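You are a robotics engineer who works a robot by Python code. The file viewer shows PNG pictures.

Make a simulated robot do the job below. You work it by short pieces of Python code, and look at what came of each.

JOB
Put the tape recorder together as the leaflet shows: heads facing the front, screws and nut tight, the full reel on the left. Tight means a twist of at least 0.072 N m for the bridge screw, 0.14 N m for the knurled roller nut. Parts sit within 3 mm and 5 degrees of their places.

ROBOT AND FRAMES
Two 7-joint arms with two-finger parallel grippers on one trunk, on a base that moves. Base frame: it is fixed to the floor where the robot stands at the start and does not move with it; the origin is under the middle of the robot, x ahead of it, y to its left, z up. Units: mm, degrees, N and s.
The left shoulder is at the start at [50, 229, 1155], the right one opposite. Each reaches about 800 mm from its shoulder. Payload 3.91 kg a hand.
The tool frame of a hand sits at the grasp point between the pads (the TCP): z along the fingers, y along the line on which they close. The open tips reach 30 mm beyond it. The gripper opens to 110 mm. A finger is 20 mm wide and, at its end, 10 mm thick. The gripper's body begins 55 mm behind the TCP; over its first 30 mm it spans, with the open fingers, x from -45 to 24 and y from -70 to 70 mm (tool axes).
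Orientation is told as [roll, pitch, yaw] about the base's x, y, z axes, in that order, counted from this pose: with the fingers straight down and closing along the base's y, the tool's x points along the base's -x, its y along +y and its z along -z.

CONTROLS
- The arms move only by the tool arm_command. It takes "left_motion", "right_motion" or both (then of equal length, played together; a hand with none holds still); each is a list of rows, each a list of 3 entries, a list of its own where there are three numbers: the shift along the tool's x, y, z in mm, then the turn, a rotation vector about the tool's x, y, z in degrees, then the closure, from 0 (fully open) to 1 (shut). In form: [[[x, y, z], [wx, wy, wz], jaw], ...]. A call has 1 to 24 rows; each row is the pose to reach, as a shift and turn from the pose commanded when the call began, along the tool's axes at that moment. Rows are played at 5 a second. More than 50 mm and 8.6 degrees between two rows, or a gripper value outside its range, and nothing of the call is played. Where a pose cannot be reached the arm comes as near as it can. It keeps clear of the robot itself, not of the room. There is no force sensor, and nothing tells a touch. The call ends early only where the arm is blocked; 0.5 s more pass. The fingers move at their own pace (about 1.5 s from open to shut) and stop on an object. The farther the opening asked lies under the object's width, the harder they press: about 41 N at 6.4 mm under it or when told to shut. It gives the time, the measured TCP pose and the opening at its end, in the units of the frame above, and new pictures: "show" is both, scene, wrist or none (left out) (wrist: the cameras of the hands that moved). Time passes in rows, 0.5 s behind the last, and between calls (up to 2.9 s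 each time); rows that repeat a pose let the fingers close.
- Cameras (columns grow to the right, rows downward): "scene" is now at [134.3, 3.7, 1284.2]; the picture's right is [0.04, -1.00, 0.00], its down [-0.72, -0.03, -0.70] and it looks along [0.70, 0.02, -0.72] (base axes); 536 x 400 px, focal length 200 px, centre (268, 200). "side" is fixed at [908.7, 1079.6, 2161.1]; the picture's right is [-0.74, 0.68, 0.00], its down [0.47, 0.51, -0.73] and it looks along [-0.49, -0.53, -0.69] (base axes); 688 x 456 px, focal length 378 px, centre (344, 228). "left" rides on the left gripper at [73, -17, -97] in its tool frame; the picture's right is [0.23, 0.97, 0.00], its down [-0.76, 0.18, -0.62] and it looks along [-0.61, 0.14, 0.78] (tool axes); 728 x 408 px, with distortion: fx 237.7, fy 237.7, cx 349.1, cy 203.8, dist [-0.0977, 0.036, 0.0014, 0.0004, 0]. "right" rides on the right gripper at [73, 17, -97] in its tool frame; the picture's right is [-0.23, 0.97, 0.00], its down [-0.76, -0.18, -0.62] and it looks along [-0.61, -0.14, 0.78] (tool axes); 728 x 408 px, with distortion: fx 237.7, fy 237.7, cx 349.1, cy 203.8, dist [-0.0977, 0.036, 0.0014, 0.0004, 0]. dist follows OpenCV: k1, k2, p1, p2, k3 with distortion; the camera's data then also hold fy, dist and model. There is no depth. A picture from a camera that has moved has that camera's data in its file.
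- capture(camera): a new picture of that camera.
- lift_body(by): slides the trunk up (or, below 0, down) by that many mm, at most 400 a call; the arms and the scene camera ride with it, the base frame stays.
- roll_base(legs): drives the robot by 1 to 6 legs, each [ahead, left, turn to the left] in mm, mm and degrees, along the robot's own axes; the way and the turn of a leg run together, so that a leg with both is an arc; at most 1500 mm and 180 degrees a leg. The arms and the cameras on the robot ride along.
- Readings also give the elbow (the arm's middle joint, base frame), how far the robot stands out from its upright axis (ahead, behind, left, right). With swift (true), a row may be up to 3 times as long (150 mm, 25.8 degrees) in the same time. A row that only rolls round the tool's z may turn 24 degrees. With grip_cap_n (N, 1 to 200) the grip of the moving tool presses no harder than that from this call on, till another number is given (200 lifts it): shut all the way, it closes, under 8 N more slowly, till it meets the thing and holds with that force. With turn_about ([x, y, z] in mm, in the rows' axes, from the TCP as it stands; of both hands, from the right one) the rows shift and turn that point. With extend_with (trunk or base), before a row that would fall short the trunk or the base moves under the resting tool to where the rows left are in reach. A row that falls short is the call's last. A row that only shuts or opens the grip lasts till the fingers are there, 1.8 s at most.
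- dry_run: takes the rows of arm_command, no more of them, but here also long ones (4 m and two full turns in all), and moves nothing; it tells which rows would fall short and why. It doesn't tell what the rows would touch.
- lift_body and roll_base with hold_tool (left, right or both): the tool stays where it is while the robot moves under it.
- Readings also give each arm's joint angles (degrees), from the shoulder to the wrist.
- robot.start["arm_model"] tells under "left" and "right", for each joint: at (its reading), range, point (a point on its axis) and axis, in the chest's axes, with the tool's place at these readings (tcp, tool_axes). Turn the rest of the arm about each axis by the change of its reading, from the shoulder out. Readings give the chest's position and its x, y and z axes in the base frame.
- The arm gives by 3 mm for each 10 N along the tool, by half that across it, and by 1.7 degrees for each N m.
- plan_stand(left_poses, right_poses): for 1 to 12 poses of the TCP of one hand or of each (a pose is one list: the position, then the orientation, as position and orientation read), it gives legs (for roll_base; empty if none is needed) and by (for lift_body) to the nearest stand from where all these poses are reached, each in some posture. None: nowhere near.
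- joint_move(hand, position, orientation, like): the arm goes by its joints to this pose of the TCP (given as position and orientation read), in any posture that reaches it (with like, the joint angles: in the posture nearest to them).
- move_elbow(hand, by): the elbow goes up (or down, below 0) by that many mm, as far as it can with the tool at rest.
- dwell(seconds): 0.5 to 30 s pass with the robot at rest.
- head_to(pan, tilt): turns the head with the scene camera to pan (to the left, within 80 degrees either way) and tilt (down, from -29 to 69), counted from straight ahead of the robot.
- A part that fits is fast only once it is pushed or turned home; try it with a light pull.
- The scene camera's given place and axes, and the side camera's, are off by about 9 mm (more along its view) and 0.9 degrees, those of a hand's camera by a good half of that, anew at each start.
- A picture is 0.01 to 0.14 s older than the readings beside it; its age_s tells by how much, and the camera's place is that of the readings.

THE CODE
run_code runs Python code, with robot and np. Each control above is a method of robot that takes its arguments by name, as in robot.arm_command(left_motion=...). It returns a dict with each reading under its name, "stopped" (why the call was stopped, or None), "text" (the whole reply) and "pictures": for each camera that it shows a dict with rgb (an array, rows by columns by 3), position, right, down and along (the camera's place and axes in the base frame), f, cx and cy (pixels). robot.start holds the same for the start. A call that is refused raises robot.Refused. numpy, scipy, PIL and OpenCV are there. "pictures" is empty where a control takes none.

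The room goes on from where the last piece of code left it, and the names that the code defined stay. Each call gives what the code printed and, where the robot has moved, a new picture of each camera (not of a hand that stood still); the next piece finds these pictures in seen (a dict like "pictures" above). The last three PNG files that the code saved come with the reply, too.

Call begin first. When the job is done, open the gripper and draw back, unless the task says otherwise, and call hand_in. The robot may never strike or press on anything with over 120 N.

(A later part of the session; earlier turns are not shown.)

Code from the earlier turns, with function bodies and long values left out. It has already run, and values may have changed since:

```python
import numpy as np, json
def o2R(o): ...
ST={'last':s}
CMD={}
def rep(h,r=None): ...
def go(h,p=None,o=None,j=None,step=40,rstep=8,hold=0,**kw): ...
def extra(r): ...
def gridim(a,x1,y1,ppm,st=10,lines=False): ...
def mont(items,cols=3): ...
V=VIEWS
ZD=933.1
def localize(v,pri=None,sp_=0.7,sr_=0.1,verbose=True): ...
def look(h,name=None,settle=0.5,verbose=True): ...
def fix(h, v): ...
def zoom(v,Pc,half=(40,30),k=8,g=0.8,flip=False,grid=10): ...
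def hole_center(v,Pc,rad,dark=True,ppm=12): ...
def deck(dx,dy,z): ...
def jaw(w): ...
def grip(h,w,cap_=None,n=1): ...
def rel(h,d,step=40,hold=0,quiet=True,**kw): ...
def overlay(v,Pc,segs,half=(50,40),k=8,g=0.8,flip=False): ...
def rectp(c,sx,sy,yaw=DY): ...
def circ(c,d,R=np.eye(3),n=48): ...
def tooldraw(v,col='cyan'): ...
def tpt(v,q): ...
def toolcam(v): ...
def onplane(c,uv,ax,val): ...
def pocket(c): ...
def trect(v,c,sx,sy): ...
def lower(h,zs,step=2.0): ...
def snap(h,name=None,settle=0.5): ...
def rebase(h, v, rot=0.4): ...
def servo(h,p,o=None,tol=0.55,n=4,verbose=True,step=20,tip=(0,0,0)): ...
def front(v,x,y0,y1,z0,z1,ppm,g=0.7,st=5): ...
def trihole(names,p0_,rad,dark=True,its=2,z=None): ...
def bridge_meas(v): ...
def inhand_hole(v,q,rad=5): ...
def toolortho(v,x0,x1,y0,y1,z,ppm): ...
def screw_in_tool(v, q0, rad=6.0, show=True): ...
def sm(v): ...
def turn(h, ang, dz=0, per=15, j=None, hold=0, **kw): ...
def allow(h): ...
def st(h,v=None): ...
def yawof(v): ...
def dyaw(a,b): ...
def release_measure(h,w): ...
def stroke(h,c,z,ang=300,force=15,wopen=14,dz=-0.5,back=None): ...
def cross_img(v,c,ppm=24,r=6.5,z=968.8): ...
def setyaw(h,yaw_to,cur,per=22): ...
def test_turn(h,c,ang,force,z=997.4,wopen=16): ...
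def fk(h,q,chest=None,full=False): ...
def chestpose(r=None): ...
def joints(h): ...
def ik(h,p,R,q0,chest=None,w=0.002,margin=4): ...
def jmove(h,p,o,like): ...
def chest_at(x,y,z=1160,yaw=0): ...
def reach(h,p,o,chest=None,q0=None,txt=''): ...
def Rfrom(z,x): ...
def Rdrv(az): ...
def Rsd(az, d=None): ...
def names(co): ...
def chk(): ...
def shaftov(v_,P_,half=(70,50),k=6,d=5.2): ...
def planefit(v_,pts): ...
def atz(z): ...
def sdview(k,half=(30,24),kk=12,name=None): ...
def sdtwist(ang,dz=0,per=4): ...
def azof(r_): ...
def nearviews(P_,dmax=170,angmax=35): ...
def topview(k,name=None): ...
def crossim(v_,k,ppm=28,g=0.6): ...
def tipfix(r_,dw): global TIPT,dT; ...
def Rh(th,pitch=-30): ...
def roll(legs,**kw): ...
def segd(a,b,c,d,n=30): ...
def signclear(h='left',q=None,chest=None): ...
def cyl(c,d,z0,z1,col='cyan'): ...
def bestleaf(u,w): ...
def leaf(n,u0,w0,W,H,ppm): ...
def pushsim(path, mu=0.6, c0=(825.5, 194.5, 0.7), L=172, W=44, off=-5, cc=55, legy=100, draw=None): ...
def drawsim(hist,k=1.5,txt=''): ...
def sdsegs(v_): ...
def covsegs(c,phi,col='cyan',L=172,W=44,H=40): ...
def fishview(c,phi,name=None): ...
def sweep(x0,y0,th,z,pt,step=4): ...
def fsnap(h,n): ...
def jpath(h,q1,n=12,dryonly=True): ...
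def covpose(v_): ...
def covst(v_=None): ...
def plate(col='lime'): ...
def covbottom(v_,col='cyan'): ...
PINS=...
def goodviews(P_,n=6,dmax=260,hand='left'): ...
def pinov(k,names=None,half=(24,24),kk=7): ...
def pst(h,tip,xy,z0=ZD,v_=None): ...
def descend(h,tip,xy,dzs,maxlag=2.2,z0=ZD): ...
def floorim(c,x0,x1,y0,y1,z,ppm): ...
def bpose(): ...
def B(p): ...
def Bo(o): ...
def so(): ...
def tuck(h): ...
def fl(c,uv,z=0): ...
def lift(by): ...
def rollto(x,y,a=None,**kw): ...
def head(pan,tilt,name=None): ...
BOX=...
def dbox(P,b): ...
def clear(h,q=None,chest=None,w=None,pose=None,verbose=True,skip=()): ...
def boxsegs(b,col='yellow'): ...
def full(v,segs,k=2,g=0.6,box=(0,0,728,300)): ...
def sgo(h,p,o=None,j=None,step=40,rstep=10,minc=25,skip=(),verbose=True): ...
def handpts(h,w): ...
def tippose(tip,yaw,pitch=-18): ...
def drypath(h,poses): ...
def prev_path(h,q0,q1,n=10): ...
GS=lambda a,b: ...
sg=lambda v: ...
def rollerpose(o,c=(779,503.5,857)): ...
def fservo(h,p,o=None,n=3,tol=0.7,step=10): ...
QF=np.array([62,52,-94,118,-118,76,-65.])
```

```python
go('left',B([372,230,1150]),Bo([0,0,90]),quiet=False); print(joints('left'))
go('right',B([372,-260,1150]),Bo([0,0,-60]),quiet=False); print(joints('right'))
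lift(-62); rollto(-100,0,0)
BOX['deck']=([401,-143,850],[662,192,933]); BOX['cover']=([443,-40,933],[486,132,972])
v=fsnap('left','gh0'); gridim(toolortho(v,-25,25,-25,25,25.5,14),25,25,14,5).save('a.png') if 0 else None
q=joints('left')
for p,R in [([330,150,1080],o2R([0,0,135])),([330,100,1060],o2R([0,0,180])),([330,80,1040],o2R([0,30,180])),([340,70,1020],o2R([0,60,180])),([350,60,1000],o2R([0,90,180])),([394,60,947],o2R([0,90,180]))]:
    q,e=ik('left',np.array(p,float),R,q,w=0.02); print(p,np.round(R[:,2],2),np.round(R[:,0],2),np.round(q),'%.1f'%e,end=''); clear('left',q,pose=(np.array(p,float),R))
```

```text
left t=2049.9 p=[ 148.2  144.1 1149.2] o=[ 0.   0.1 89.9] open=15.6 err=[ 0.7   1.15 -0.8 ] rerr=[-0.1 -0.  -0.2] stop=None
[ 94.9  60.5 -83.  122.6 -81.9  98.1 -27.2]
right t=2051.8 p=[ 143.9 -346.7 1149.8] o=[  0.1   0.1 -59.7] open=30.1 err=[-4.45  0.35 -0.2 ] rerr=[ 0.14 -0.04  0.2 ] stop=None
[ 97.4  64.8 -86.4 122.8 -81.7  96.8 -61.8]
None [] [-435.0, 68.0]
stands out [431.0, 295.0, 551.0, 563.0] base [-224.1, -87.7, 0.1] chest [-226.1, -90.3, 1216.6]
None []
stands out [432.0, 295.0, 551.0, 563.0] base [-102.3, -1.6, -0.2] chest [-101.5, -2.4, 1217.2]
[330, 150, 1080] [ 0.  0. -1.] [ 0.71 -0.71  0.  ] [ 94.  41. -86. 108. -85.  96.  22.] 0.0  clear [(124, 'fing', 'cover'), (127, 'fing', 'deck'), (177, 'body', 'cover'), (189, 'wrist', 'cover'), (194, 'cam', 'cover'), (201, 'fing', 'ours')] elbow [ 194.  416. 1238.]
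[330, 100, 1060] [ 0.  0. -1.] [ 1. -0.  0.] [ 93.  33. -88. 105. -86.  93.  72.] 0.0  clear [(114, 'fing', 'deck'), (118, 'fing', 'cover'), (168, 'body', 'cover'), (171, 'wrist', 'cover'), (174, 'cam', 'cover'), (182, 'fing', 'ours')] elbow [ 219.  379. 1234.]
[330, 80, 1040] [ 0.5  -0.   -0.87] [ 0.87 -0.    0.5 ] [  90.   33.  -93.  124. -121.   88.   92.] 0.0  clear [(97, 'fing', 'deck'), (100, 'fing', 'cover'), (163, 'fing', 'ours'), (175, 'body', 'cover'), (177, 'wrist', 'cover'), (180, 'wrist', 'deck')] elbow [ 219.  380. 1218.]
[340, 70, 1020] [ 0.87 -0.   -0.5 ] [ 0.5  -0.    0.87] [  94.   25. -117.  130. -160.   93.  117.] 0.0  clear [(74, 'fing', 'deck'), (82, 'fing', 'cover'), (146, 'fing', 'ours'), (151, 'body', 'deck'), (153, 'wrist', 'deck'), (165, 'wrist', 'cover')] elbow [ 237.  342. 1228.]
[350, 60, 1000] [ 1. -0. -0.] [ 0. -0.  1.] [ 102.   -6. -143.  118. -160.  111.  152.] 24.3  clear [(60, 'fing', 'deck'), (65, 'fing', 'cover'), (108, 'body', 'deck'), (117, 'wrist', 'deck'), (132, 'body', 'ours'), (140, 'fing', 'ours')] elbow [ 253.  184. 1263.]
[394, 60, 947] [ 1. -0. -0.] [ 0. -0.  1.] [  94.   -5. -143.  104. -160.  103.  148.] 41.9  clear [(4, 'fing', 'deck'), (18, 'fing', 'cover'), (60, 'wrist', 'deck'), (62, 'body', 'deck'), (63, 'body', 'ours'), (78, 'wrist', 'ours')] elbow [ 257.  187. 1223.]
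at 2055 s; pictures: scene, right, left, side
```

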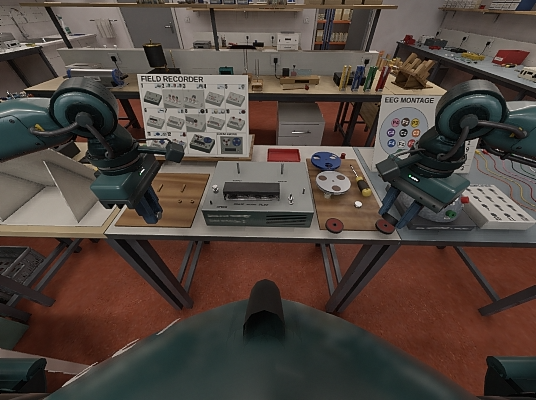

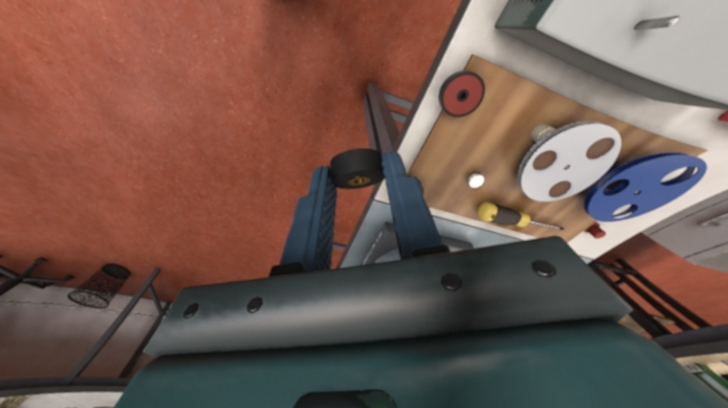

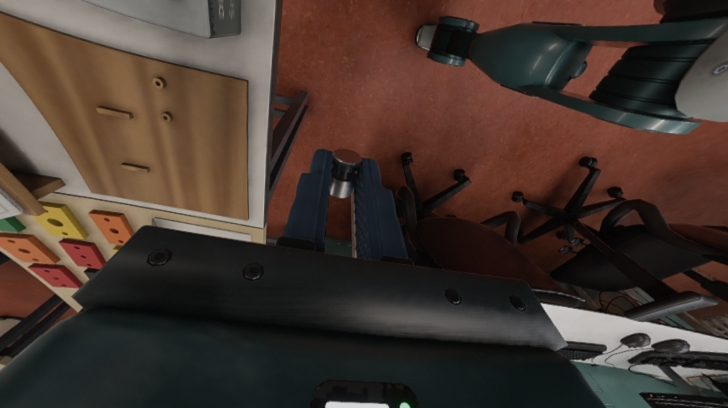

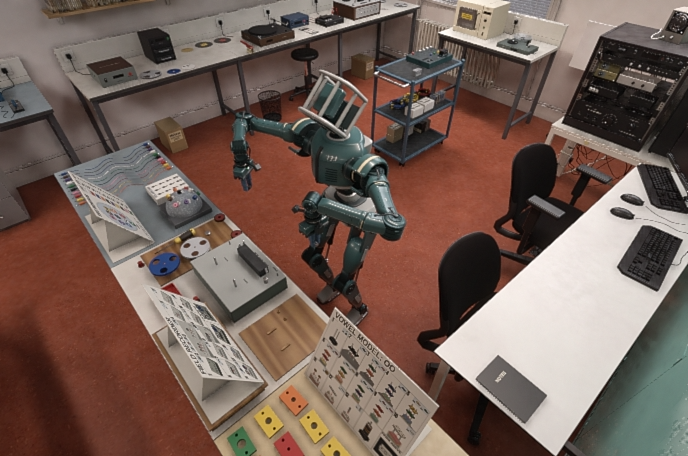

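```python
def Rside(pitch,yaw): return o2R([0,pitch,yaw])
for bx in (28,-40):
  ch=chest_at(bx,0,1205,0); q=joints('left'); print(bx)
  for p,R in [([480,250,1080],Rside(0,105)),([520,230,1060],Rside(30,105)),([545,220,1030],Rside(60,105)),([548,200,1000],Rside(90,105)),([548,190,947],Rside(90,105))]:
    q,e=ik('left',np.array(p,float),R,q,ch,w=0.02); print(p,np.round(R[:,2],2),np.round(R[:,0],2),np.round(q),'%.1f'%e,end=''); clear('left',q,ch,pose=(np.array(p,float),R))
v=V['gh0']
GC=np.array([-1.7,0,25.5])
segs=[([tpt(v,GC+[s*12,8.2*np.cos(a),8.2*np.sin(a)]) for a in np.linspace(0,6.29,30)],'cyan') for s in (-1,1)]
overlay(v,tpt(v,GC),segs,half=(40,36),k=10,g=0.6).save('a.png')
```

```text
28
[480, 250, 1080] [ 0.  0. -1.] [ 0.26 -0.97  0.  ] [ 95.  54. -84. 104. -85.  99. -24.] 0.0  clear [(124, 'fing', 'deck'), (125, 'upper', 'vsign'), (127, 'fore', 'vsign'), (130, 'fing', 'cover'), (182, 'body', 'cover'), (191, 'wrist', 'cover')] elbow [ 277.  467. 1223.]
[520, 230, 1060] [ 0.13 -0.48 -0.87] [ 0.22 -0.84  0.5 ] [ 83.  60. -77.  99. -74.  73. -39.] 0.0  clear [(99, 'fing', 'deck'), (99, 'fore', 'vsign'), (100, 'fing', 'cover'), (132, 'upper', 'vsign'), (171, 'body', 'cover'), (173, 'body', 'leaf0')] elbow [ 248.  489. 1188.]
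[545, 220, 1030] [ 0.22 -0.84 -0.5 ] [ 0.13 -0.48  0.87] [ 61.  62. -65.  91. -50.  55. -67.] 0.0  clear [(62, 'fore', 'vsign'), (73, 'fing', 'deck'), (87, 'fing', 'cover'), (108, 'wrist', 'vsign'), (116, 'body', 'deck'), (124, 'body', 'leaf0')] elbow [ 225.  494. 1134.]
[548, 200, 1000] [ 0.26 -0.97 -0.  ] [ 0. -0.  1.] [ 36.  51. -46.  80. -26.  57. -98.] 0.0  clear [(48, 'body', 'deck'), (57, 'fing', 'deck'), (67, 'fing', 'cover'), (74, 'fore', 'vsign'), (76, 'wrist', 'deck'), (95, 'fore', 'ours')] elbow [ 212.  460. 1046.]
[548, 190, 947] [ 0.26 -0.97 -0.  ] [ 0. -0.  1.] [  34.   45.  -46.   73.  -26.   59. -105.] 0.0  clear [(4, 'fing', 'deck'), (33, 'body', 'deck'), (42, 'fore', 'ours'), (48, 'wrist', 'deck'), (49, 'wrist', 'ours'), (52, 'body', 'ours')] elbow [ 216.  440. 1023.]
-40
[480, 250, 1080] [ 0.  0. -1.] [ 0.26 -0.97  0.  ] [ 95.  44. -85.  86. -87.  98. -34.] 0.0  clear [(124, 'fing', 'deck'), (130, 'fing', 'cover'), (163, 'fore', 'vsign'), (167, 'upper', 'vsign'), (182, 'body', 'cover'), (191, 'wrist', 'cover')] elbow [ 245.  432. 1226.]
[520, 230, 1060] [ 0.13 -0.48 -0.87] [ 0.22 -0.84  0.5 ] [ 83.  49. -75.  80. -75.  77. -46.] 0.0  clear [(99, 'fing', 'deck'), (100, 'fing', 'cover'), (121, 'fore', 'vsign'), (162, 'upper', 'vsign'), (171, 'body', 'cover'), (173, 'body', 'leaf0')] elbow [ 227.  450. 1183.]
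[545, 220, 1030] [ 0.22 -0.84 -0.5 ] [ 0.13 -0.48  0.87] [ 64.  48. -60.  71. -55.  64. -70.] 0.0  clear [(73, 'fing', 'deck'), (80, 'fore', 'vsign'), (87, 'fing', 'cover'), (108, 'wrist', 'vsign'), (116, 'body', 'deck'), (124, 'body', 'leaf0')] elbow [ 210.  450. 1117.]
[548, 200, 1000] [ 0.26 -0.97 -0.  ] [ 0. -0.  1.] [ 46.  38. -43.  58. -35.  67. -96.] 0.0  clear [(48, 'body', 'deck'), (57, 'fing', 'deck'), (67, 'fing', 'cover'), (76, 'wrist', 'deck'), (90, 'fore', 'vsign'), (95, 'fore', 'ours')] elbow [ 202.  408. 1038.]
[548, 190, 947] [ 0.26 -0.97 -0.  ] [ 0. -0.  1.] [  44.   32.  -43.   49.  -35.   70. -103.] 0.0  clear [(4, 'fing', 'deck'), (33, 'body', 'deck'), (42, 'fore', 'ours'), (48, 'wrist', 'deck'), (49, 'wrist', 'ours'), (52, 'body', 'ours')] elbow [ 208.  384. 1022.]
at 2055 s; pictures: a.png
```

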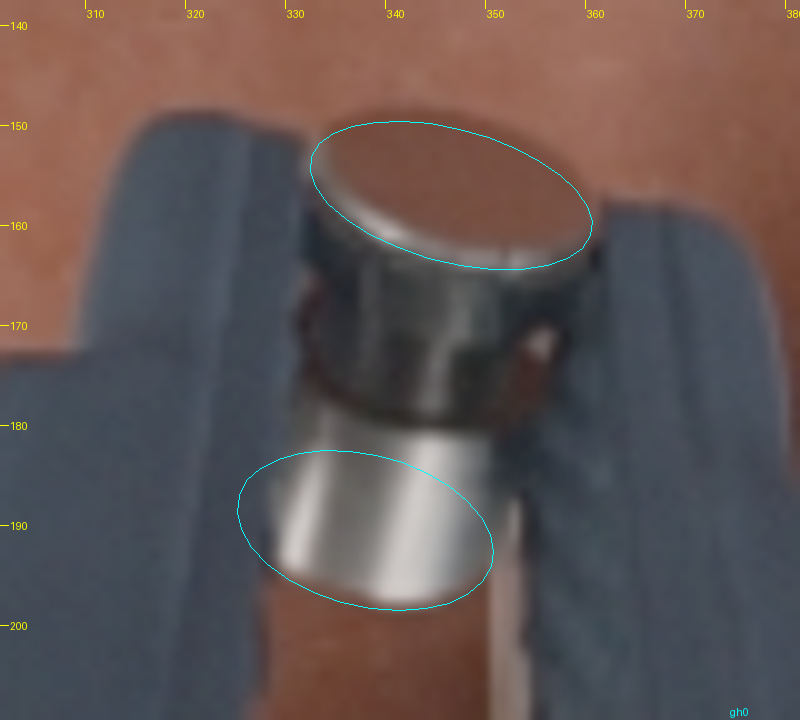

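```python
rollto(-10,0,0)
DS=[('fing','deck')]
sgo('left',[480,250,1080],Rside(0,105),rstep=15)
sgo('left',[520,230,1060],Rside(30,105),rstep=15)
sgo('left',[545,220,1030],Rside(60,105),rstep=15)
GF=np.array([-13.1,0,25.7]); RG=Rside(90,105)
sgo('left',np.array([555,160,985.])-RG@GF,RG,rstep=15,skip=DS)
v=look('left','gh1'); print(tpt(v,GF))
```

```text
None []
stands out [432.0, 295.0, 551.0, 563.0] base [-10.9, -1.1, 0.1] chest [-9.6, -1.7, 1216.4]
left t=2059.4 p=[ 481.1  249.2 1080.6] o=[ -0.2   0.1 104.9] open=15.6 err=[ 1.1 -0.8  0.6] rerr=[-0.05 -0.22 -0.1 ] stop=None
   [ 92.4  49.1 -83.6  94.6 -87.9  97.9 -29.5]  clear [(125, 'fing', 'deck'), (130, 'fing', 'cover'), (149, 'fore', 'vsign'), (150, 'upper', 'vsign'), (183, 'body', 'cover'), (192, 'wrist', 'cover')] elbow [ 257.  449. 1228.]
left t=2061.1 p=[ 520.   230.7 1062.1] o=[  0.2  30.  104.8] open=15.6 err=[0.  0.7 2.1] rerr=[-0.04  0.17 -0.3 ] stop=None
   [ 82.1  54.2 -76.6  87.9 -74.3  74.7 -44. ]  clear [(101, 'fing', 'deck'), (102, 'fing', 'cover'), (112, 'fore', 'vsign'), (150, 'upper', 'vsign'), (173, 'body', 'leaf0'), (174, 'body', 'cover')] elbow [ 236.  468. 1193.]
left t=2062.9 p=[ 544.6  220.9 1031.2] o=[ -0.2  60.  104.8] open=15.6 err=[-0.4  0.9  1.2] rerr=[ 0.03 -0.1  -0.03] stop=None
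   [ 62.6  54.8 -64.5  79.6 -50.9  59.  -70.4]  clear [(71, 'fore', 'vsign'), (75, 'fing', 'deck'), (88, 'fing', 'cover'), (107, 'wrist', 'vsign'), (117, 'body', 'deck'), (125, 'body', 'leaf0')] elbow [ 215.  471. 1134.]
left t=2065.2 p=[548.6 185.9 998.3] o=[-77.2  89.9  27.9] open=15.6 err=[0.25 1.08 0.2 ] rerr=[ 0.05 -0.09  0.1 ] stop=None
   [ 42.4  43.3 -48.5  68.5 -27.6  60.4 -98.9]  clear [(36, 'body', 'deck'), (61, 'fing', 'cover'), (64, 'wrist', 'deck'), (89, 'body', 'cover'), (93, 'fore', 'vsign'), (94, 'fore', 'ours')] elbow [ 209.  430. 1050.]
gh1: 85 feats (43 ok), 0 labels []; tcp [548.1  186.5  998.98] o [-18.87  89.8   86.11] d=[ 0.68 -0.02 -0.02  0.01  0.01  0.04] sd=[0.33 0.24 0.3 ] vs cmd [-0.25  1.67  0.88]
[554.75 161.71 985.8 ]
at 2066 s; pictures: scene, right, left, side
```

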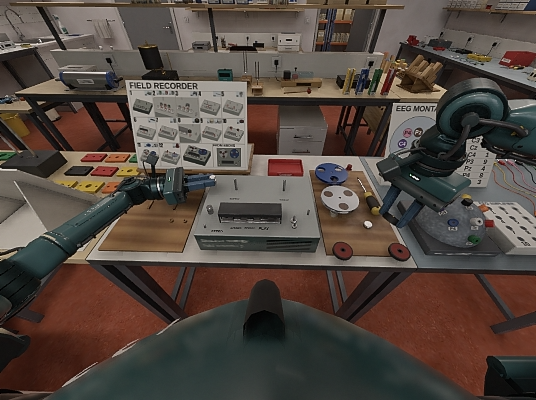

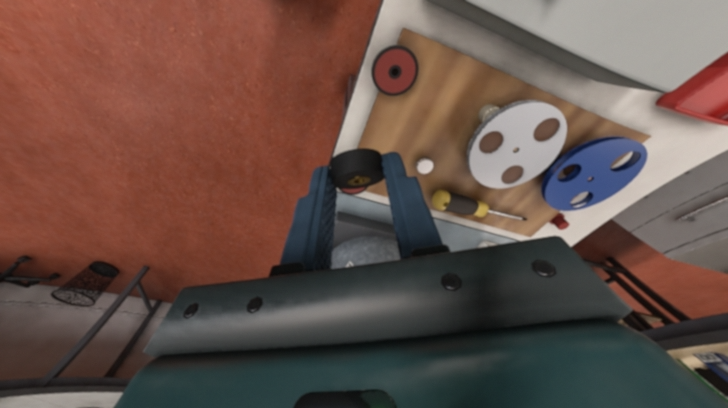

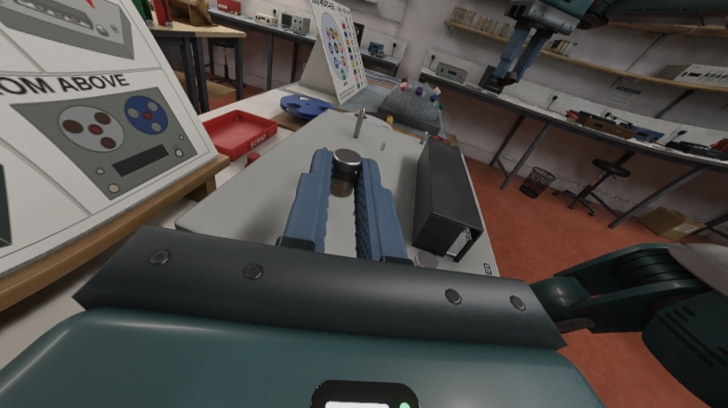

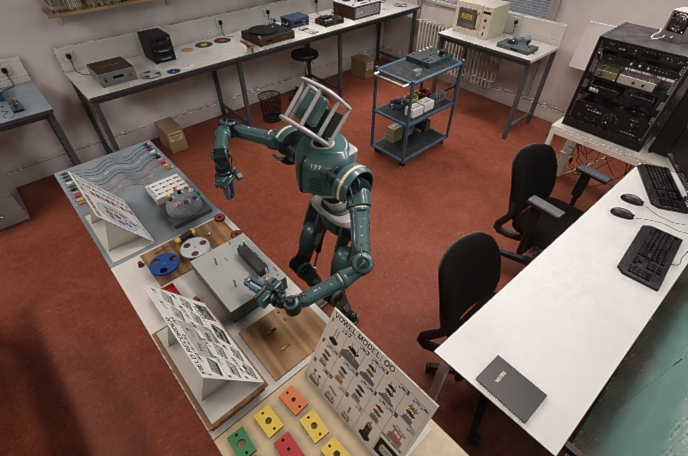

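```python
sgo('left',CMD['left'][0]+[0,2,-40],skip=DS,step=20,minc=15)
v=pst('left',GF,[555,163]); rel('left',[0,0,-round(v['h']-3)],step=3); v=pst('left',GF,[555,163])
for i in range(5):
    rel('left',[0,0,-1],step=2); v=pst('left',GF,[555,163])
    if v['h']<0.1: break
```

```text
left t=2067.5 p=[547.8 187.7 958.1] o=[-25.6  89.9  79.4] open=15.6 err=[-0.55  0.88  0.  ] rerr=[ 0.1  -0.02  0.  ] stop=None
   [  40.6   39.7  -48.3   61.4  -28.    64.1 -104. ]  clear [(31, 'body', 'deck'), (48, 'wrist', 'deck'), (54, 'fore', 'ours'), (59, 'fing', 'cover'), (61, 'wrist', 'ours'), (64, 'body', 'ours')] elbow [ 211.  414. 1035.]
 l1443 off [0.15 0.41] h 12.46 lag 0.64 rerr [ 0.19 -0.03  0.01] sd [0.29 0.15 0.14] open 15.6
 l1444 off [-0.28  0.56] h 4.44 lag 1.64 rerr [ 0.24 -0.02 -0.03] sd [0.3  0.19 0.17] open 15.6
 l1445 off [-0.21 -0.39] h 3.20 lag 1.36 rerr [ 0.13  0.02 -0.02] sd [0.32 0.22 0.2 ] open 15.6
 l1446 off [-0.38 -0.55] h 3.23 lag 2.41 rerr [ 0.19 -0.01  0.02] sd [0.29 0.17 0.15] open 15.6
 l1447 off [0.01 0.07] h 1.43 lag 1.63 rerr [ 0.25 -0.11  0.08] sd [0.22 0.17 0.16] open 15.6
 l1448 off [ 0.08 -0.19] h 0.31 lag 1.48 rerr [ 0.18 -0.08  0.05] sd [0.21 0.19 0.17] open 15.6
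 l1449 off [-0.55 -0.34] h 0.26 lag 2.36 rerr [ 0.04 -0.14  0.01] sd [0.22 0.18 0.17] open 15.6
at 2074 s; pictures: scene, left, side
```

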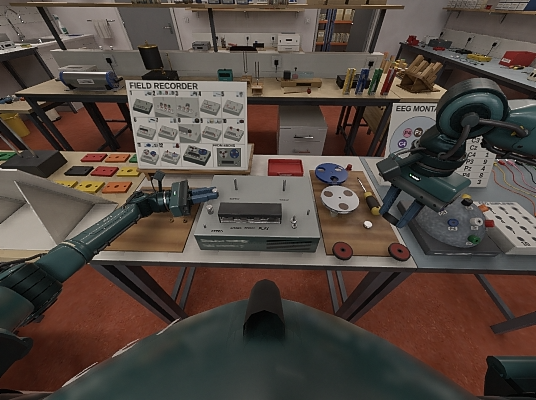

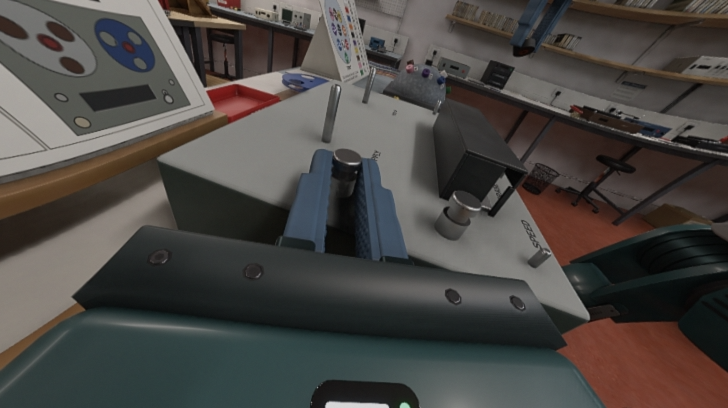

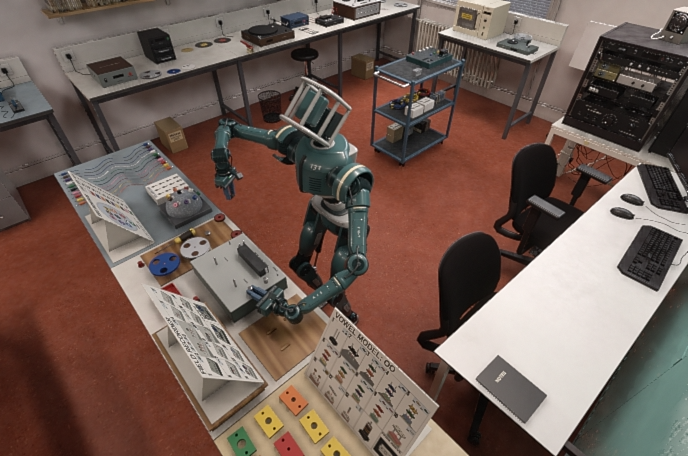

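```python
grip('left',22,None,2); grip('left',40,None,2); v=look('left','gh2')
rel('left',np.array([-0.26*20,0.97*20,4]),step=8); rel('left',[0,0,50],step=20); v=look('left','gh3')
sgo('left',[545,220,1030],Rside(60,105),rstep=15)
sgo('left',[530,210,1050],Rside(30,105),rstep=15)
sgo('left',[555,163,1020],Rside(0,90),rstep=15); v=look('left','gh4')
mont([overlay(k,[555,163,945],cyl([554.6,162.8],16.3,ZD,ZD+24),half=(40,36),k=6,g=0.7) for k in ('gh2','gh3','gh4')],3).save('a.png')
```

```text
gh2: 20 feats (6 ok), 2 labels [0.2 0.1]; tcp [547.9  187.56 945.42] o [-66.37  89.87  38.61] d=[ 0.12 -0.63 -0.68  0.03 -0.03  0.05] sd=[0.22 0.2  0.18] vs cmd [-0.45  0.73  1.32]
gh3: 105 feats (48 ok), 4 labels [0.3 0.2 0.1 0.2]; tcp [542.03 208.01 999.94] o [-95.28  89.89   9.76] d=[-0.08  0.63 -1.32  0.05 -0.04  0.05] sd=[0.18 0.13 0.13] vs cmd [-1.12  1.78  1.84]
left t=2081.4 p=[ 544.8  219.4 1031.3] o=[ -0.2  59.9 105. ] open=39.7 err=[-0.2 -0.6  1.3] rerr=[ 0.12 -0.07  0.17] stop=None
   [ 62.1  54.6 -63.6  79.6 -51.8  59.1 -69.7]  clear [(72, 'fore', 'vsign'), (77, 'fing', 'deck'), (81, 'fing', 'cover'), (108, 'wrist', 'vsign'), (119, 'body', 'deck'), (124, 'body', 'leaf0')] elbow [ 216.  470. 1135.]
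left t=2083.0 p=[ 530.6  210.2 1050.1] o=[  0.   29.8 105. ] open=39.7 err=[0.6 0.2 0.1] rerr=[ 0.19  0.05 -0.  ] stop=None
   [ 80.8  50.9 -77.3  86.6 -76.5  72.5 -42.4]  clear [(78, 'fing', 'cover'), (87, 'fing', 'deck'), (118, 'fore', 'vsign'), (143, 'upper', 'vsign'), (154, 'body', 'cover'), (157, 'fing', 'leaf0')] elbow [ 248.  455. 1192.]
left t=2085.5 p=[ 553.3  164.  1023.4] o=[-0.2  0.  90.1] open=39.7 err=[-1.7  1.   3.4] rerr=[ 0.  -0.2  0.1] stop=None
   [ 88.8  28.  -89.3  71.6 -91.2  89.6 -46.3]  clear [(51, 'fing', 'cover'), (60, 'fing', 'deck'), (107, 'body', 'cover'), (122, 'wrist', 'cover'), (127, 'body', 'leaf0'), (130, 'fing', 'leaf0')] elbow [ 323.  355. 1215.]
gh4: 115 feats (72 ok), 2 labels [0.1 0. ]; tcp [ 554.76  163.03 1023.31] o [-0.14  0.06 90.24] d=[ 0.28 -0.38 -0.77 -0.01  0.07  0.08] sd=[0.11 0.11 0.17] vs cmd [-0.24  0.03  3.31]
at 2086 s; pictures: scene, left, side, a.png
```

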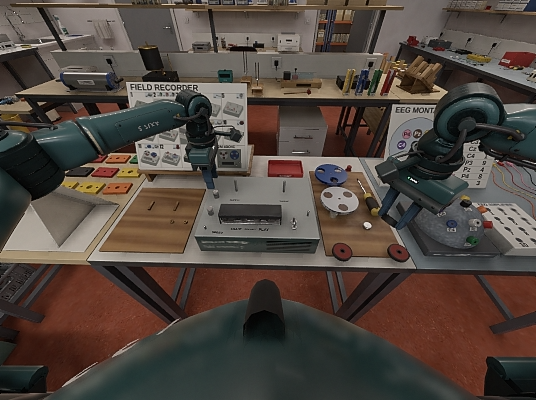

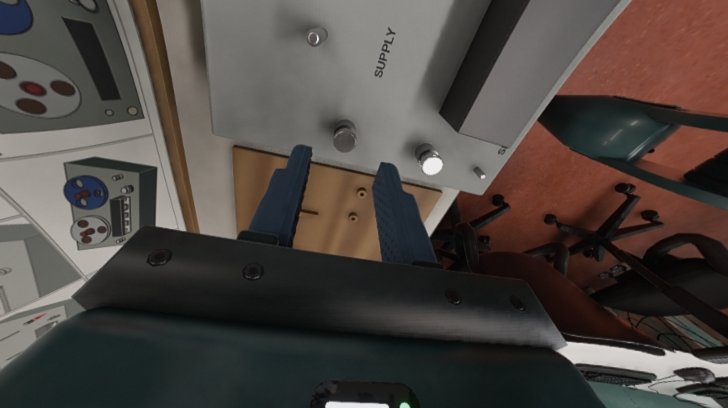

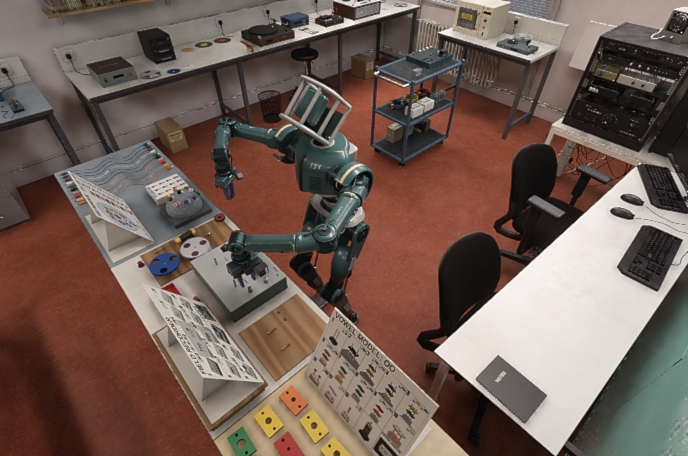

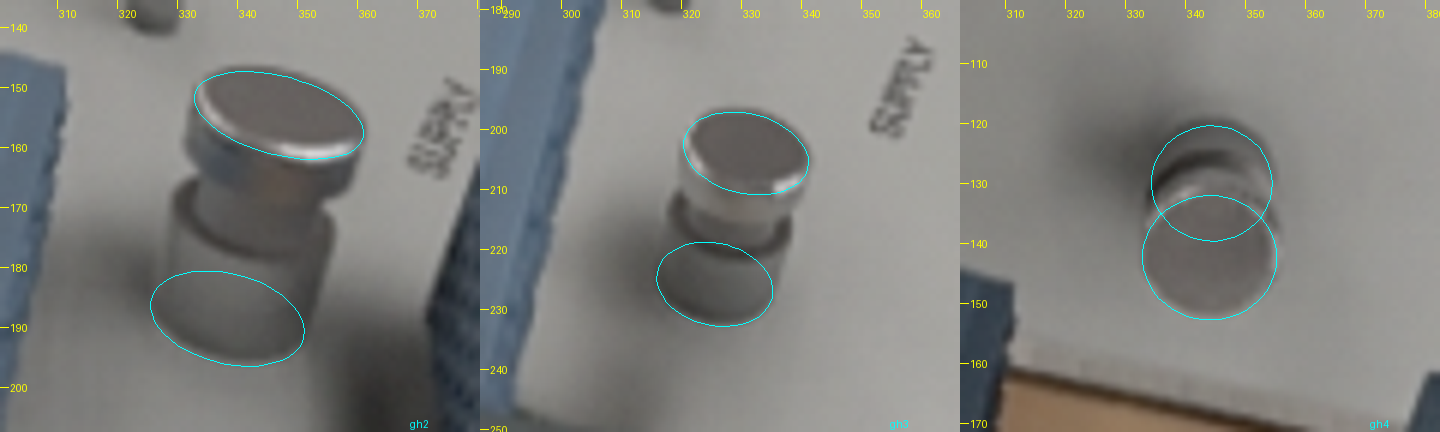

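```python
go('right',[340,-380,1100],[0,0,-60],quiet=True)
v=servo('left',[554.6,162.8,990],[0,0,90])
v=servo('left',[554.6,162.8,970.2],[0,0,90],step=8)
grip('left',0,20,3); v=look('left','gh5'); rep('left'); G5=v
rel('left',[0,0,50],step=10); v=look('left','gh6')
GT=v['T'][1].T@(np.array([554.6,162.8,ZD])-G5['T'][0]); print(GT)
mont([toolortho(V['gh6'],-16,16,-16,16,GT[2]-24,20),toolortho(V['gh6'],-16,16,-16,16,GT[2],20)],2).save('a.png')
print(PINS)
```

```text
l1450 err [ 0.55 -0.7   1.71] rerr [-0.06 -0.2   0.21] sd [0.1  0.08 0.2 ] open 39.7
 l1451 err [ 0.65  0.33 -0.19] rerr [-0.05 -0.19  0.24] sd [0.1  0.08 0.21] open 39.7
 l1452 err [-0.87  0.99 -0.09] rerr [-0.08 -0.18  0.22] sd [0.09 0.08 0.19] open 39.7
 l1453 err [ 0.04 -0.12 -0.39] rerr [-0.01 -0.26  0.21] sd [0.11 0.09 0.23] open 39.7
 l1454 err [0.24 0.26 0.6 ] rerr [-0.06 -0.25  0.21] sd [0.13 0.08 0.33] open 39.7
gh5: 30 feats (17 ok), 2 labels [0.  0.1]; tcp [554.82 163.12 970.46] o [-0.2   0.09 90.21] d=[-0.73 -0.01  0.45 -0.02 -0.03  0.02] sd=[0.14 0.08 0.39] vs cmd [-0.01  0.06 -0.34]
left t=2095.5 p=[555.7 163.3 970.1] o=[-0.2  0.1 90.1] open=16.6 err=[ 0.86  0.24 -0.7 ] rerr=[-0.1 -0.2  0.1] stop=None
gh6: 117 feats (79 ok), 2 labels [0. 0.]; tcp [ 554.59  162.85 1019.58] o [-0.15  0.07 90.24] d=[0.35 0.22 0.37 0.03 0.1  0.09] sd=[0.09 0.1  0.15] vs cmd [-0.25 -0.21 -1.23]
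[ 0.27  0.32 37.36]
{'gL': [483.6, 165.2, 6, 954], 'gR': [478.3, -119.6, 6, 954], 'sp': [428.7, 169, 6, 945.2], 'ro': [430, -76, 6, 955], 'ca': [451.5, -76.5, 6, 955], 'sL': [584.3, 101.3, 8, 978.5], 'sR': [581.6, -54.7, 8, 978.5]}
at 2097 s; pictures: scene, right, left, side, a.png
```

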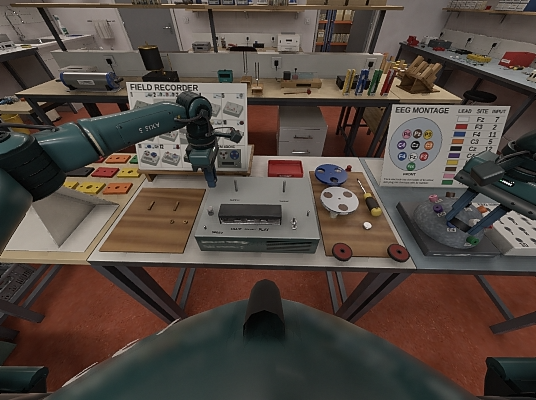

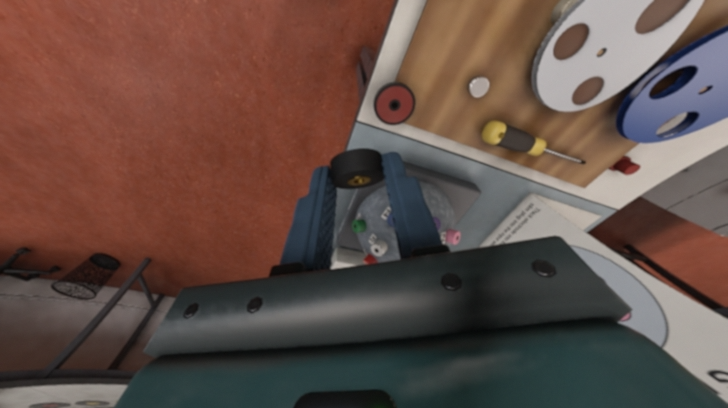

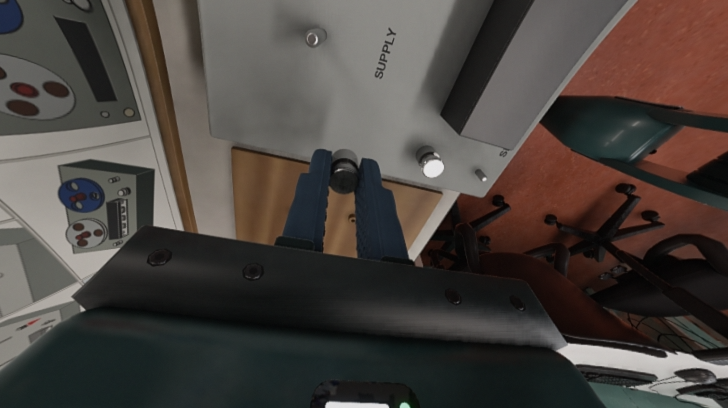

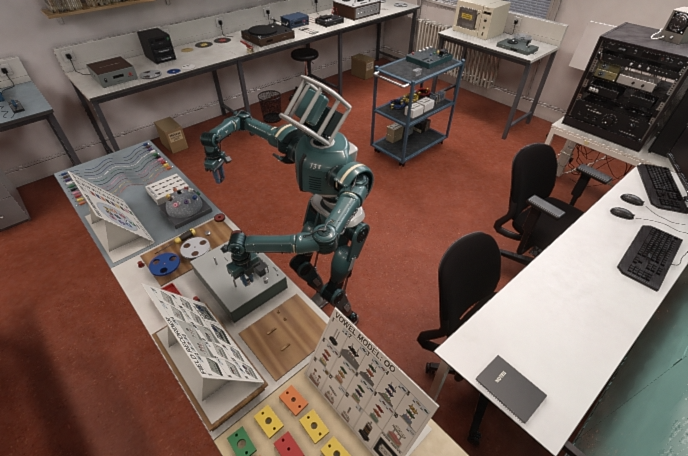

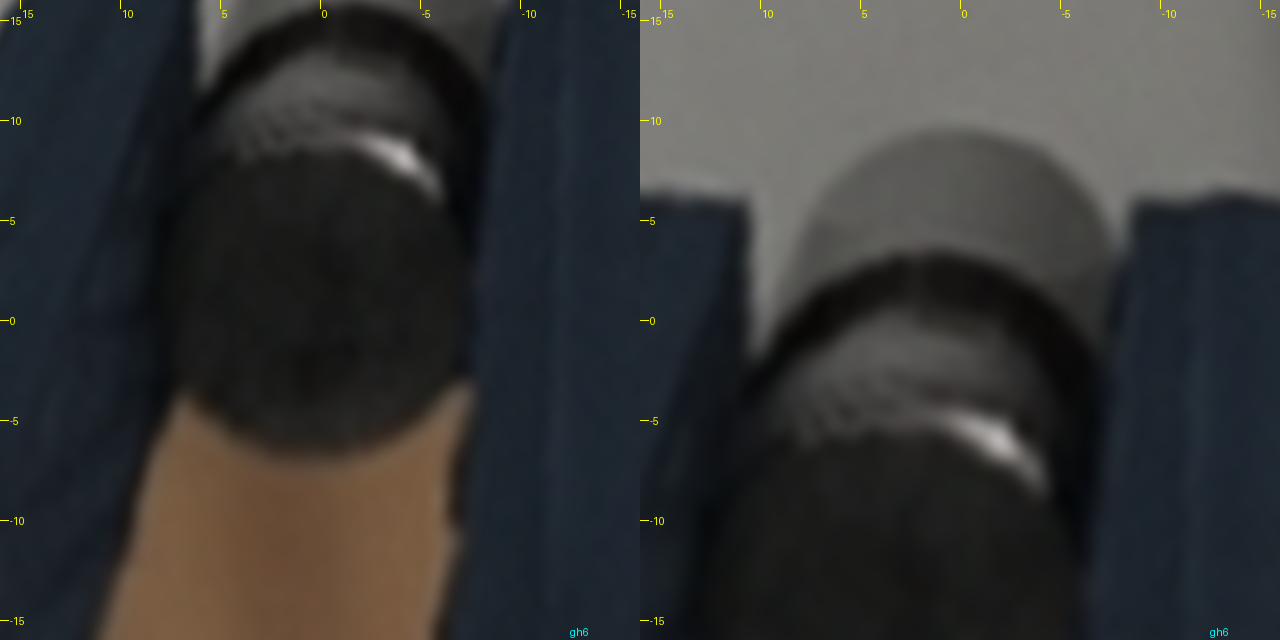

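```python
GT=np.array([0.9,0.1,37.2])
go('left',[520,-60,1030],[0,0,90],quiet=True)
go('left',[478,-95,1012],[0,0,90],quiet=True); v=look('left','gr0')
go('left',[500,-120,1012],[0,0,20],quiet=True); v=look('left','gr1')
go('left',[462,-110,1012],[0,0,150],quiet=True); v=look('left','gr2')
mont(pinov('gR',['gr0','gr1','gr2'],half=(22,24),kk=10),3).save('a.png')
mont([overlay(k,[440,-77,945],cyl((431,-77),6,ZD,958)+cyl((451.5,-76.5),6,ZD,958),half=(36,36),k=7,g=0.6) for k in ('gr0','gr1','gr2')],3).save('b.png')
```

```text
gr0: 25 feats (19 ok), 2 labels [0.1 0. ]; tcp [ 475.54  -95.94 1011.41] o [-0.16  0.13 90.08] d=[ 0.52  0.31  0.66 -0.01 -0.01 -0.06] sd=[0.14 0.3  0.37] vs cmd [-2.46 -0.94 -0.59]
gr1: 57 feats (42 ok), 10 labels [0.1 0.  0.  0.  0.  0.  0.  0.  0.  0.1]; tcp [ 499.35 -120.25 1010.07] o [-0.   -0.02 20.13] d=[-0.28  0.76  0.88 -0.03  0.   -0.01] sd=[0.18 0.22 0.29] vs cmd [-0.65 -0.25 -1.93]
gr2: 19 feats (13 ok), 4 labels [0. 0. 0. 0.]; tcp [ 461.78 -110.31 1010.78] o [ -0.14  -0.12 149.87] d=[ 0.62  0.58 -0.32 -0.01  0.   -0.04] sd=[0.13 0.14 0.19] vs cmd [-0.22 -0.31 -1.22]
at 2107 s; pictures: scene, left, side, a.png, b.png
```

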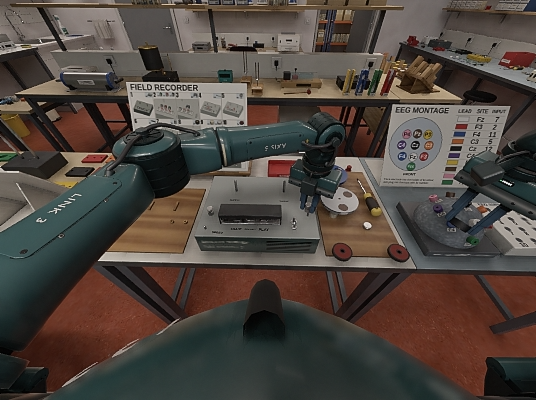

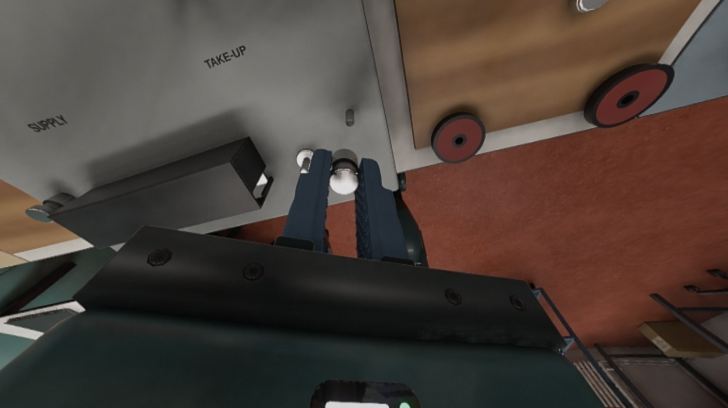

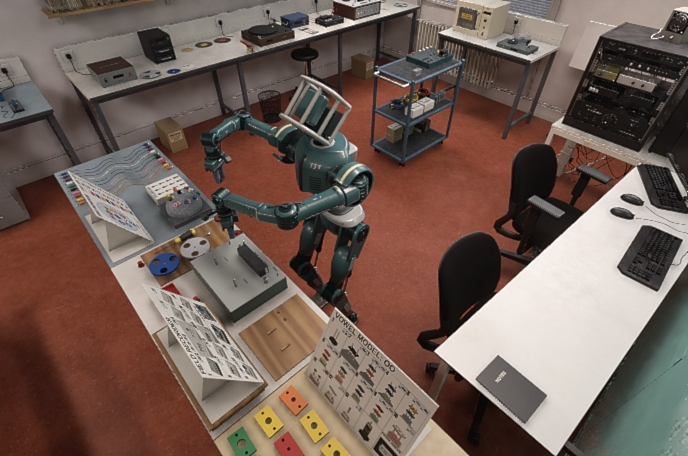

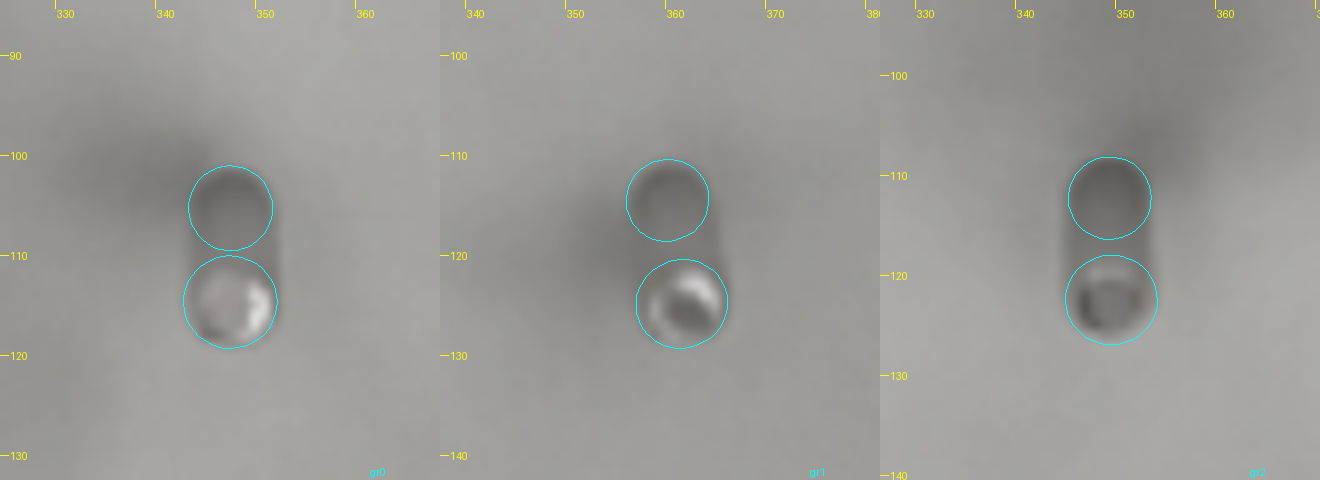

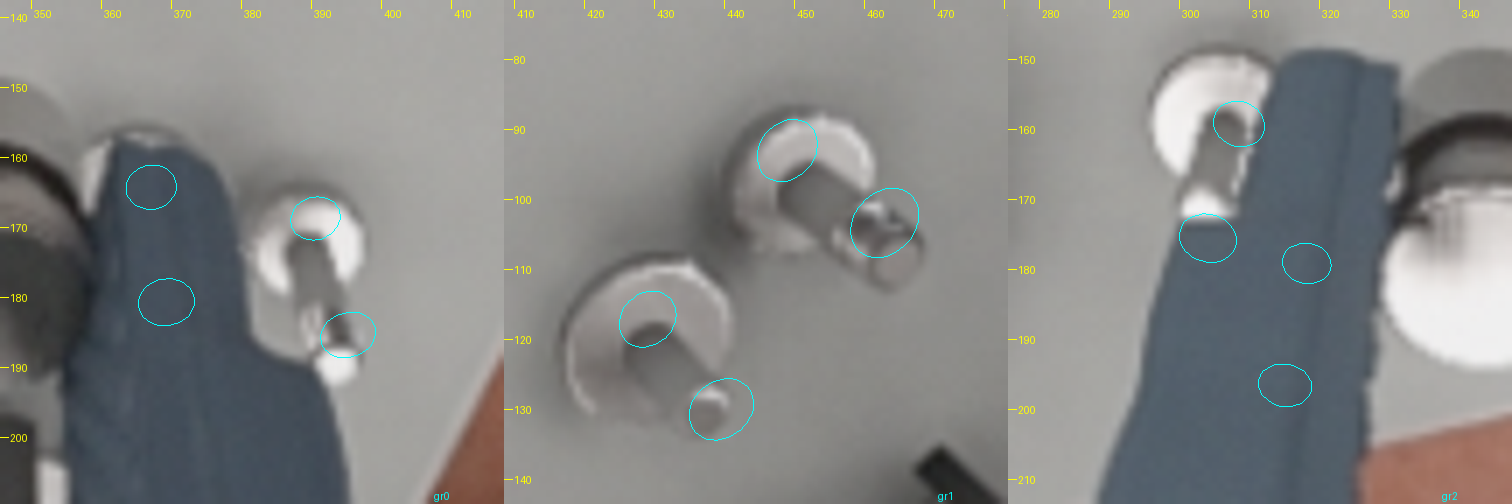

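```python
PG=np.array([478.35,-119.55])
go('left',[480,-120,1010],[0,0,20],quiet=True)
v=servo('left',[*PG,957.5],[0,0,20],tip=GT,tol=0.45,n=6)
v=descend('left',GT,PG,[2,2,2,2,3,3])
```

```text
l1455 err [ 0.51  0.86 -1.53] rerr [-0.06 -0.13  0.08] sd [0.18 0.35 0.44] open 16.6
 l1456 err [-0.74 -0.69  0.07] rerr [-0.09 -0.12  0.06] sd [0.19 0.36 0.46] open 16.6
 l1457 err [ 0.36 -0.03  1.38] rerr [-0.13 -0.1   0.07] sd [0.18 0.31 0.39] open 16.6
 l1458 err [0.35 0.05 0.13] rerr [-0.12 -0.12  0.06] sd [0.18 0.35 0.44] open 16.6
 l1459 off [0.25 0.02] h 22.30 lag -0.23 rerr [-0.11 -0.18  0.05] sd [0.17 0.32 0.39] open 16.6
 l1460 off [ 0.23 -0.04] h 20.17 lag -0.36 rerr [-0.12 -0.15  0.05] sd [0.16 0.21 0.21] open 16.6
 l1461 off [0.34 0.1 ] h 18.94 lag 0.41 rerr [-0.11 -0.17  0.08] sd [0.18 0.36 0.45] open 16.6
 l1462 off [0.2  0.64] h 16.46 lag -0.06 rerr [-0.07 -0.26  0.13] sd [0.17 0.26 0.28] open 16.6
 l1463 off [0.07 0.38] h 13.78 lag 0.25 rerr [-0.14 -0.29  0.11] sd [0.17 0.35 0.41] open 16.6
 l1464 off [0.04 0.16] h 10.94 lag 0.42 rerr [-0.19 -0.22  0.1 ] sd [0.17 0.37 0.42] open 16.6
at 2121 s; pictures: scene, left, side
```

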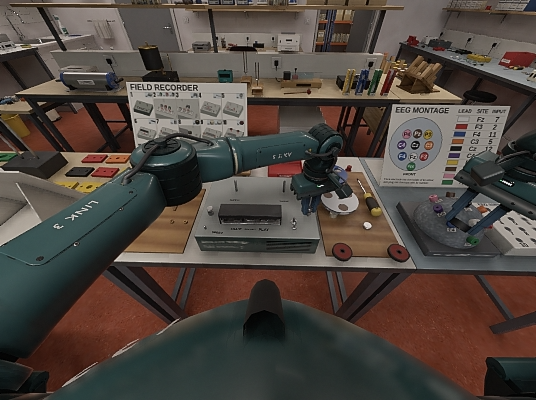

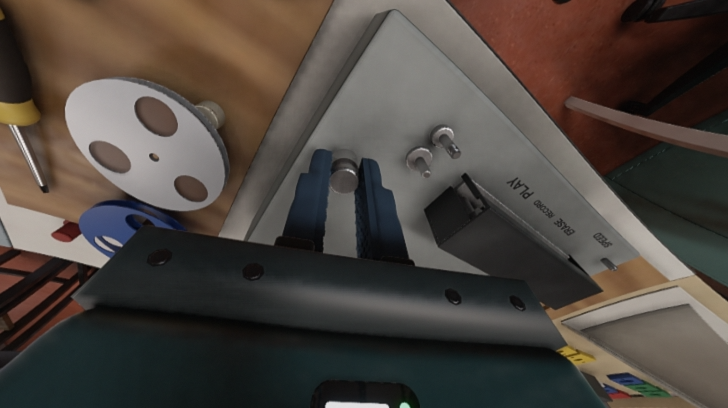

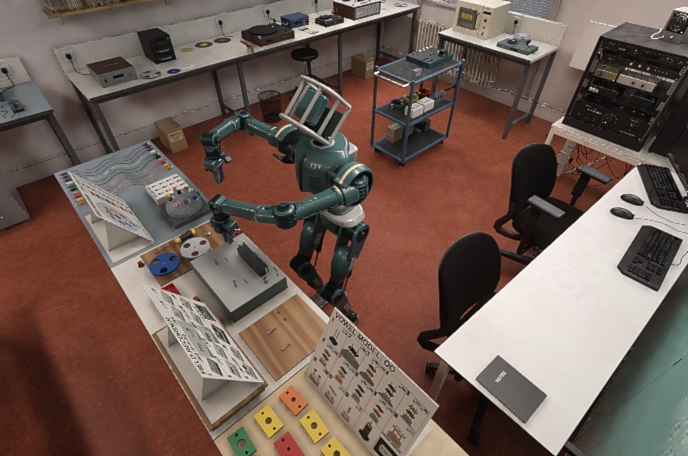

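```python
v=descend('left',GT,PG,[3,3,2,2,2,1,1,1,1],maxlag=4.2)
toolortho(v,-16,16,-16,16,GT[2]-24,14).save('a.png')
```

```text
l1465 off [0.21 0.42] h 7.60 lag 0.08 rerr [-0.12 -0.12  0.08] sd [0.17 0.34 0.38] open 16.6
 l1466 off [0.2  0.73] h 4.48 lag -0.05 rerr [-0.06 -0.16  0.07] sd [0.16 0.37 0.42] open 16.6
 l1467 off [ 0.11 -0.17] h 2.80 lag 0.27 rerr [-0.16 -0.09  0.04] sd [0.16 0.38 0.43] open 16.6
 l1468 off [0.32 0.27] h 0.82 lag 0.30 rerr [-0.1  -0.15  0.09] sd [0.14 0.24 0.24] open 16.6
 l1469 off [0.51 0.56] h -0.20 lag 1.27 rerr [-0.06 -0.13  0.11] sd [0.16 0.34 0.37] open 16.6
 l1470 off [0.53 0.51] h -0.19 lag 2.28 rerr [-0.09 -0.12  0.13] sd [0.16 0.39 0.42] open 16.6
 l1471 off [0.54 0.46] h -0.17 lag 3.30 rerr [-0.09 -0.13  0.13] sd [0.16 0.39 0.42] open 16.6
 l1472 off [0.59 0.44] h -0.10 lag 4.37 rerr [-0.14 -0.16  0.14] sd [0.16 0.39 0.41] open 16.6
  contact
at 2130 s; pictures: scene, left, side, a.png
```

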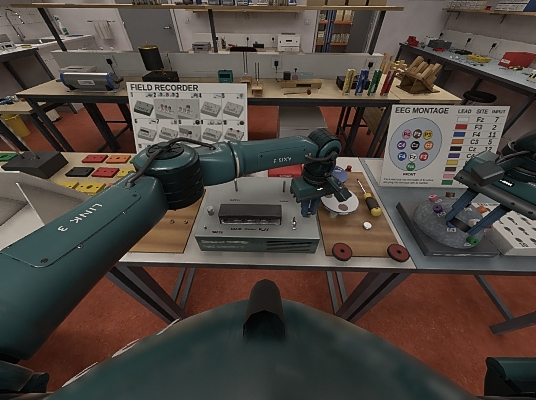

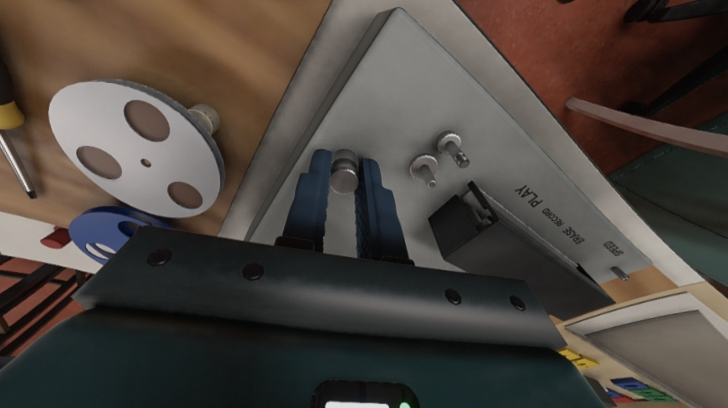

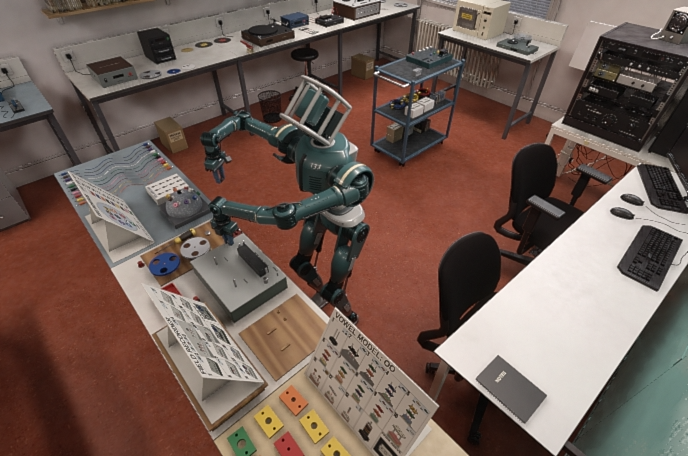

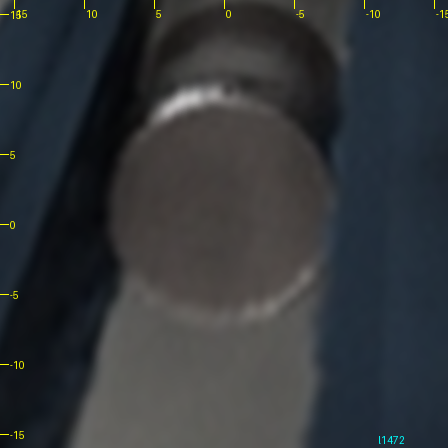

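```python
rel('left',[0,0,4],step=2); v=pst('left',GT,PG)
for i in range(2):
    rel('left',[0,0,1],step=2); v=pst('left',GT,PG)
toolortho(v,-16,16,-16,16,GT[2]-24,14).save('a.png')
```

```text
l1473 off [0.57 0.55] h -0.18 lag 0.29 rerr [-0.12 -0.25  0.16] sd [0.15 0.25 0.25] open 16.6
 l1474 off [0.65 0.63] h -0.22 lag -0.75 rerr [-0.11 -0.26  0.18] sd [0.14 0.21 0.19] open 16.6
 l1475 off [0.63 0.51] h -0.14 lag -1.67 rerr [-0.12 -0.25  0.17] sd [0.14 0.24 0.23] open 16.6
at 2132 s; pictures: scene, side, a.png
```

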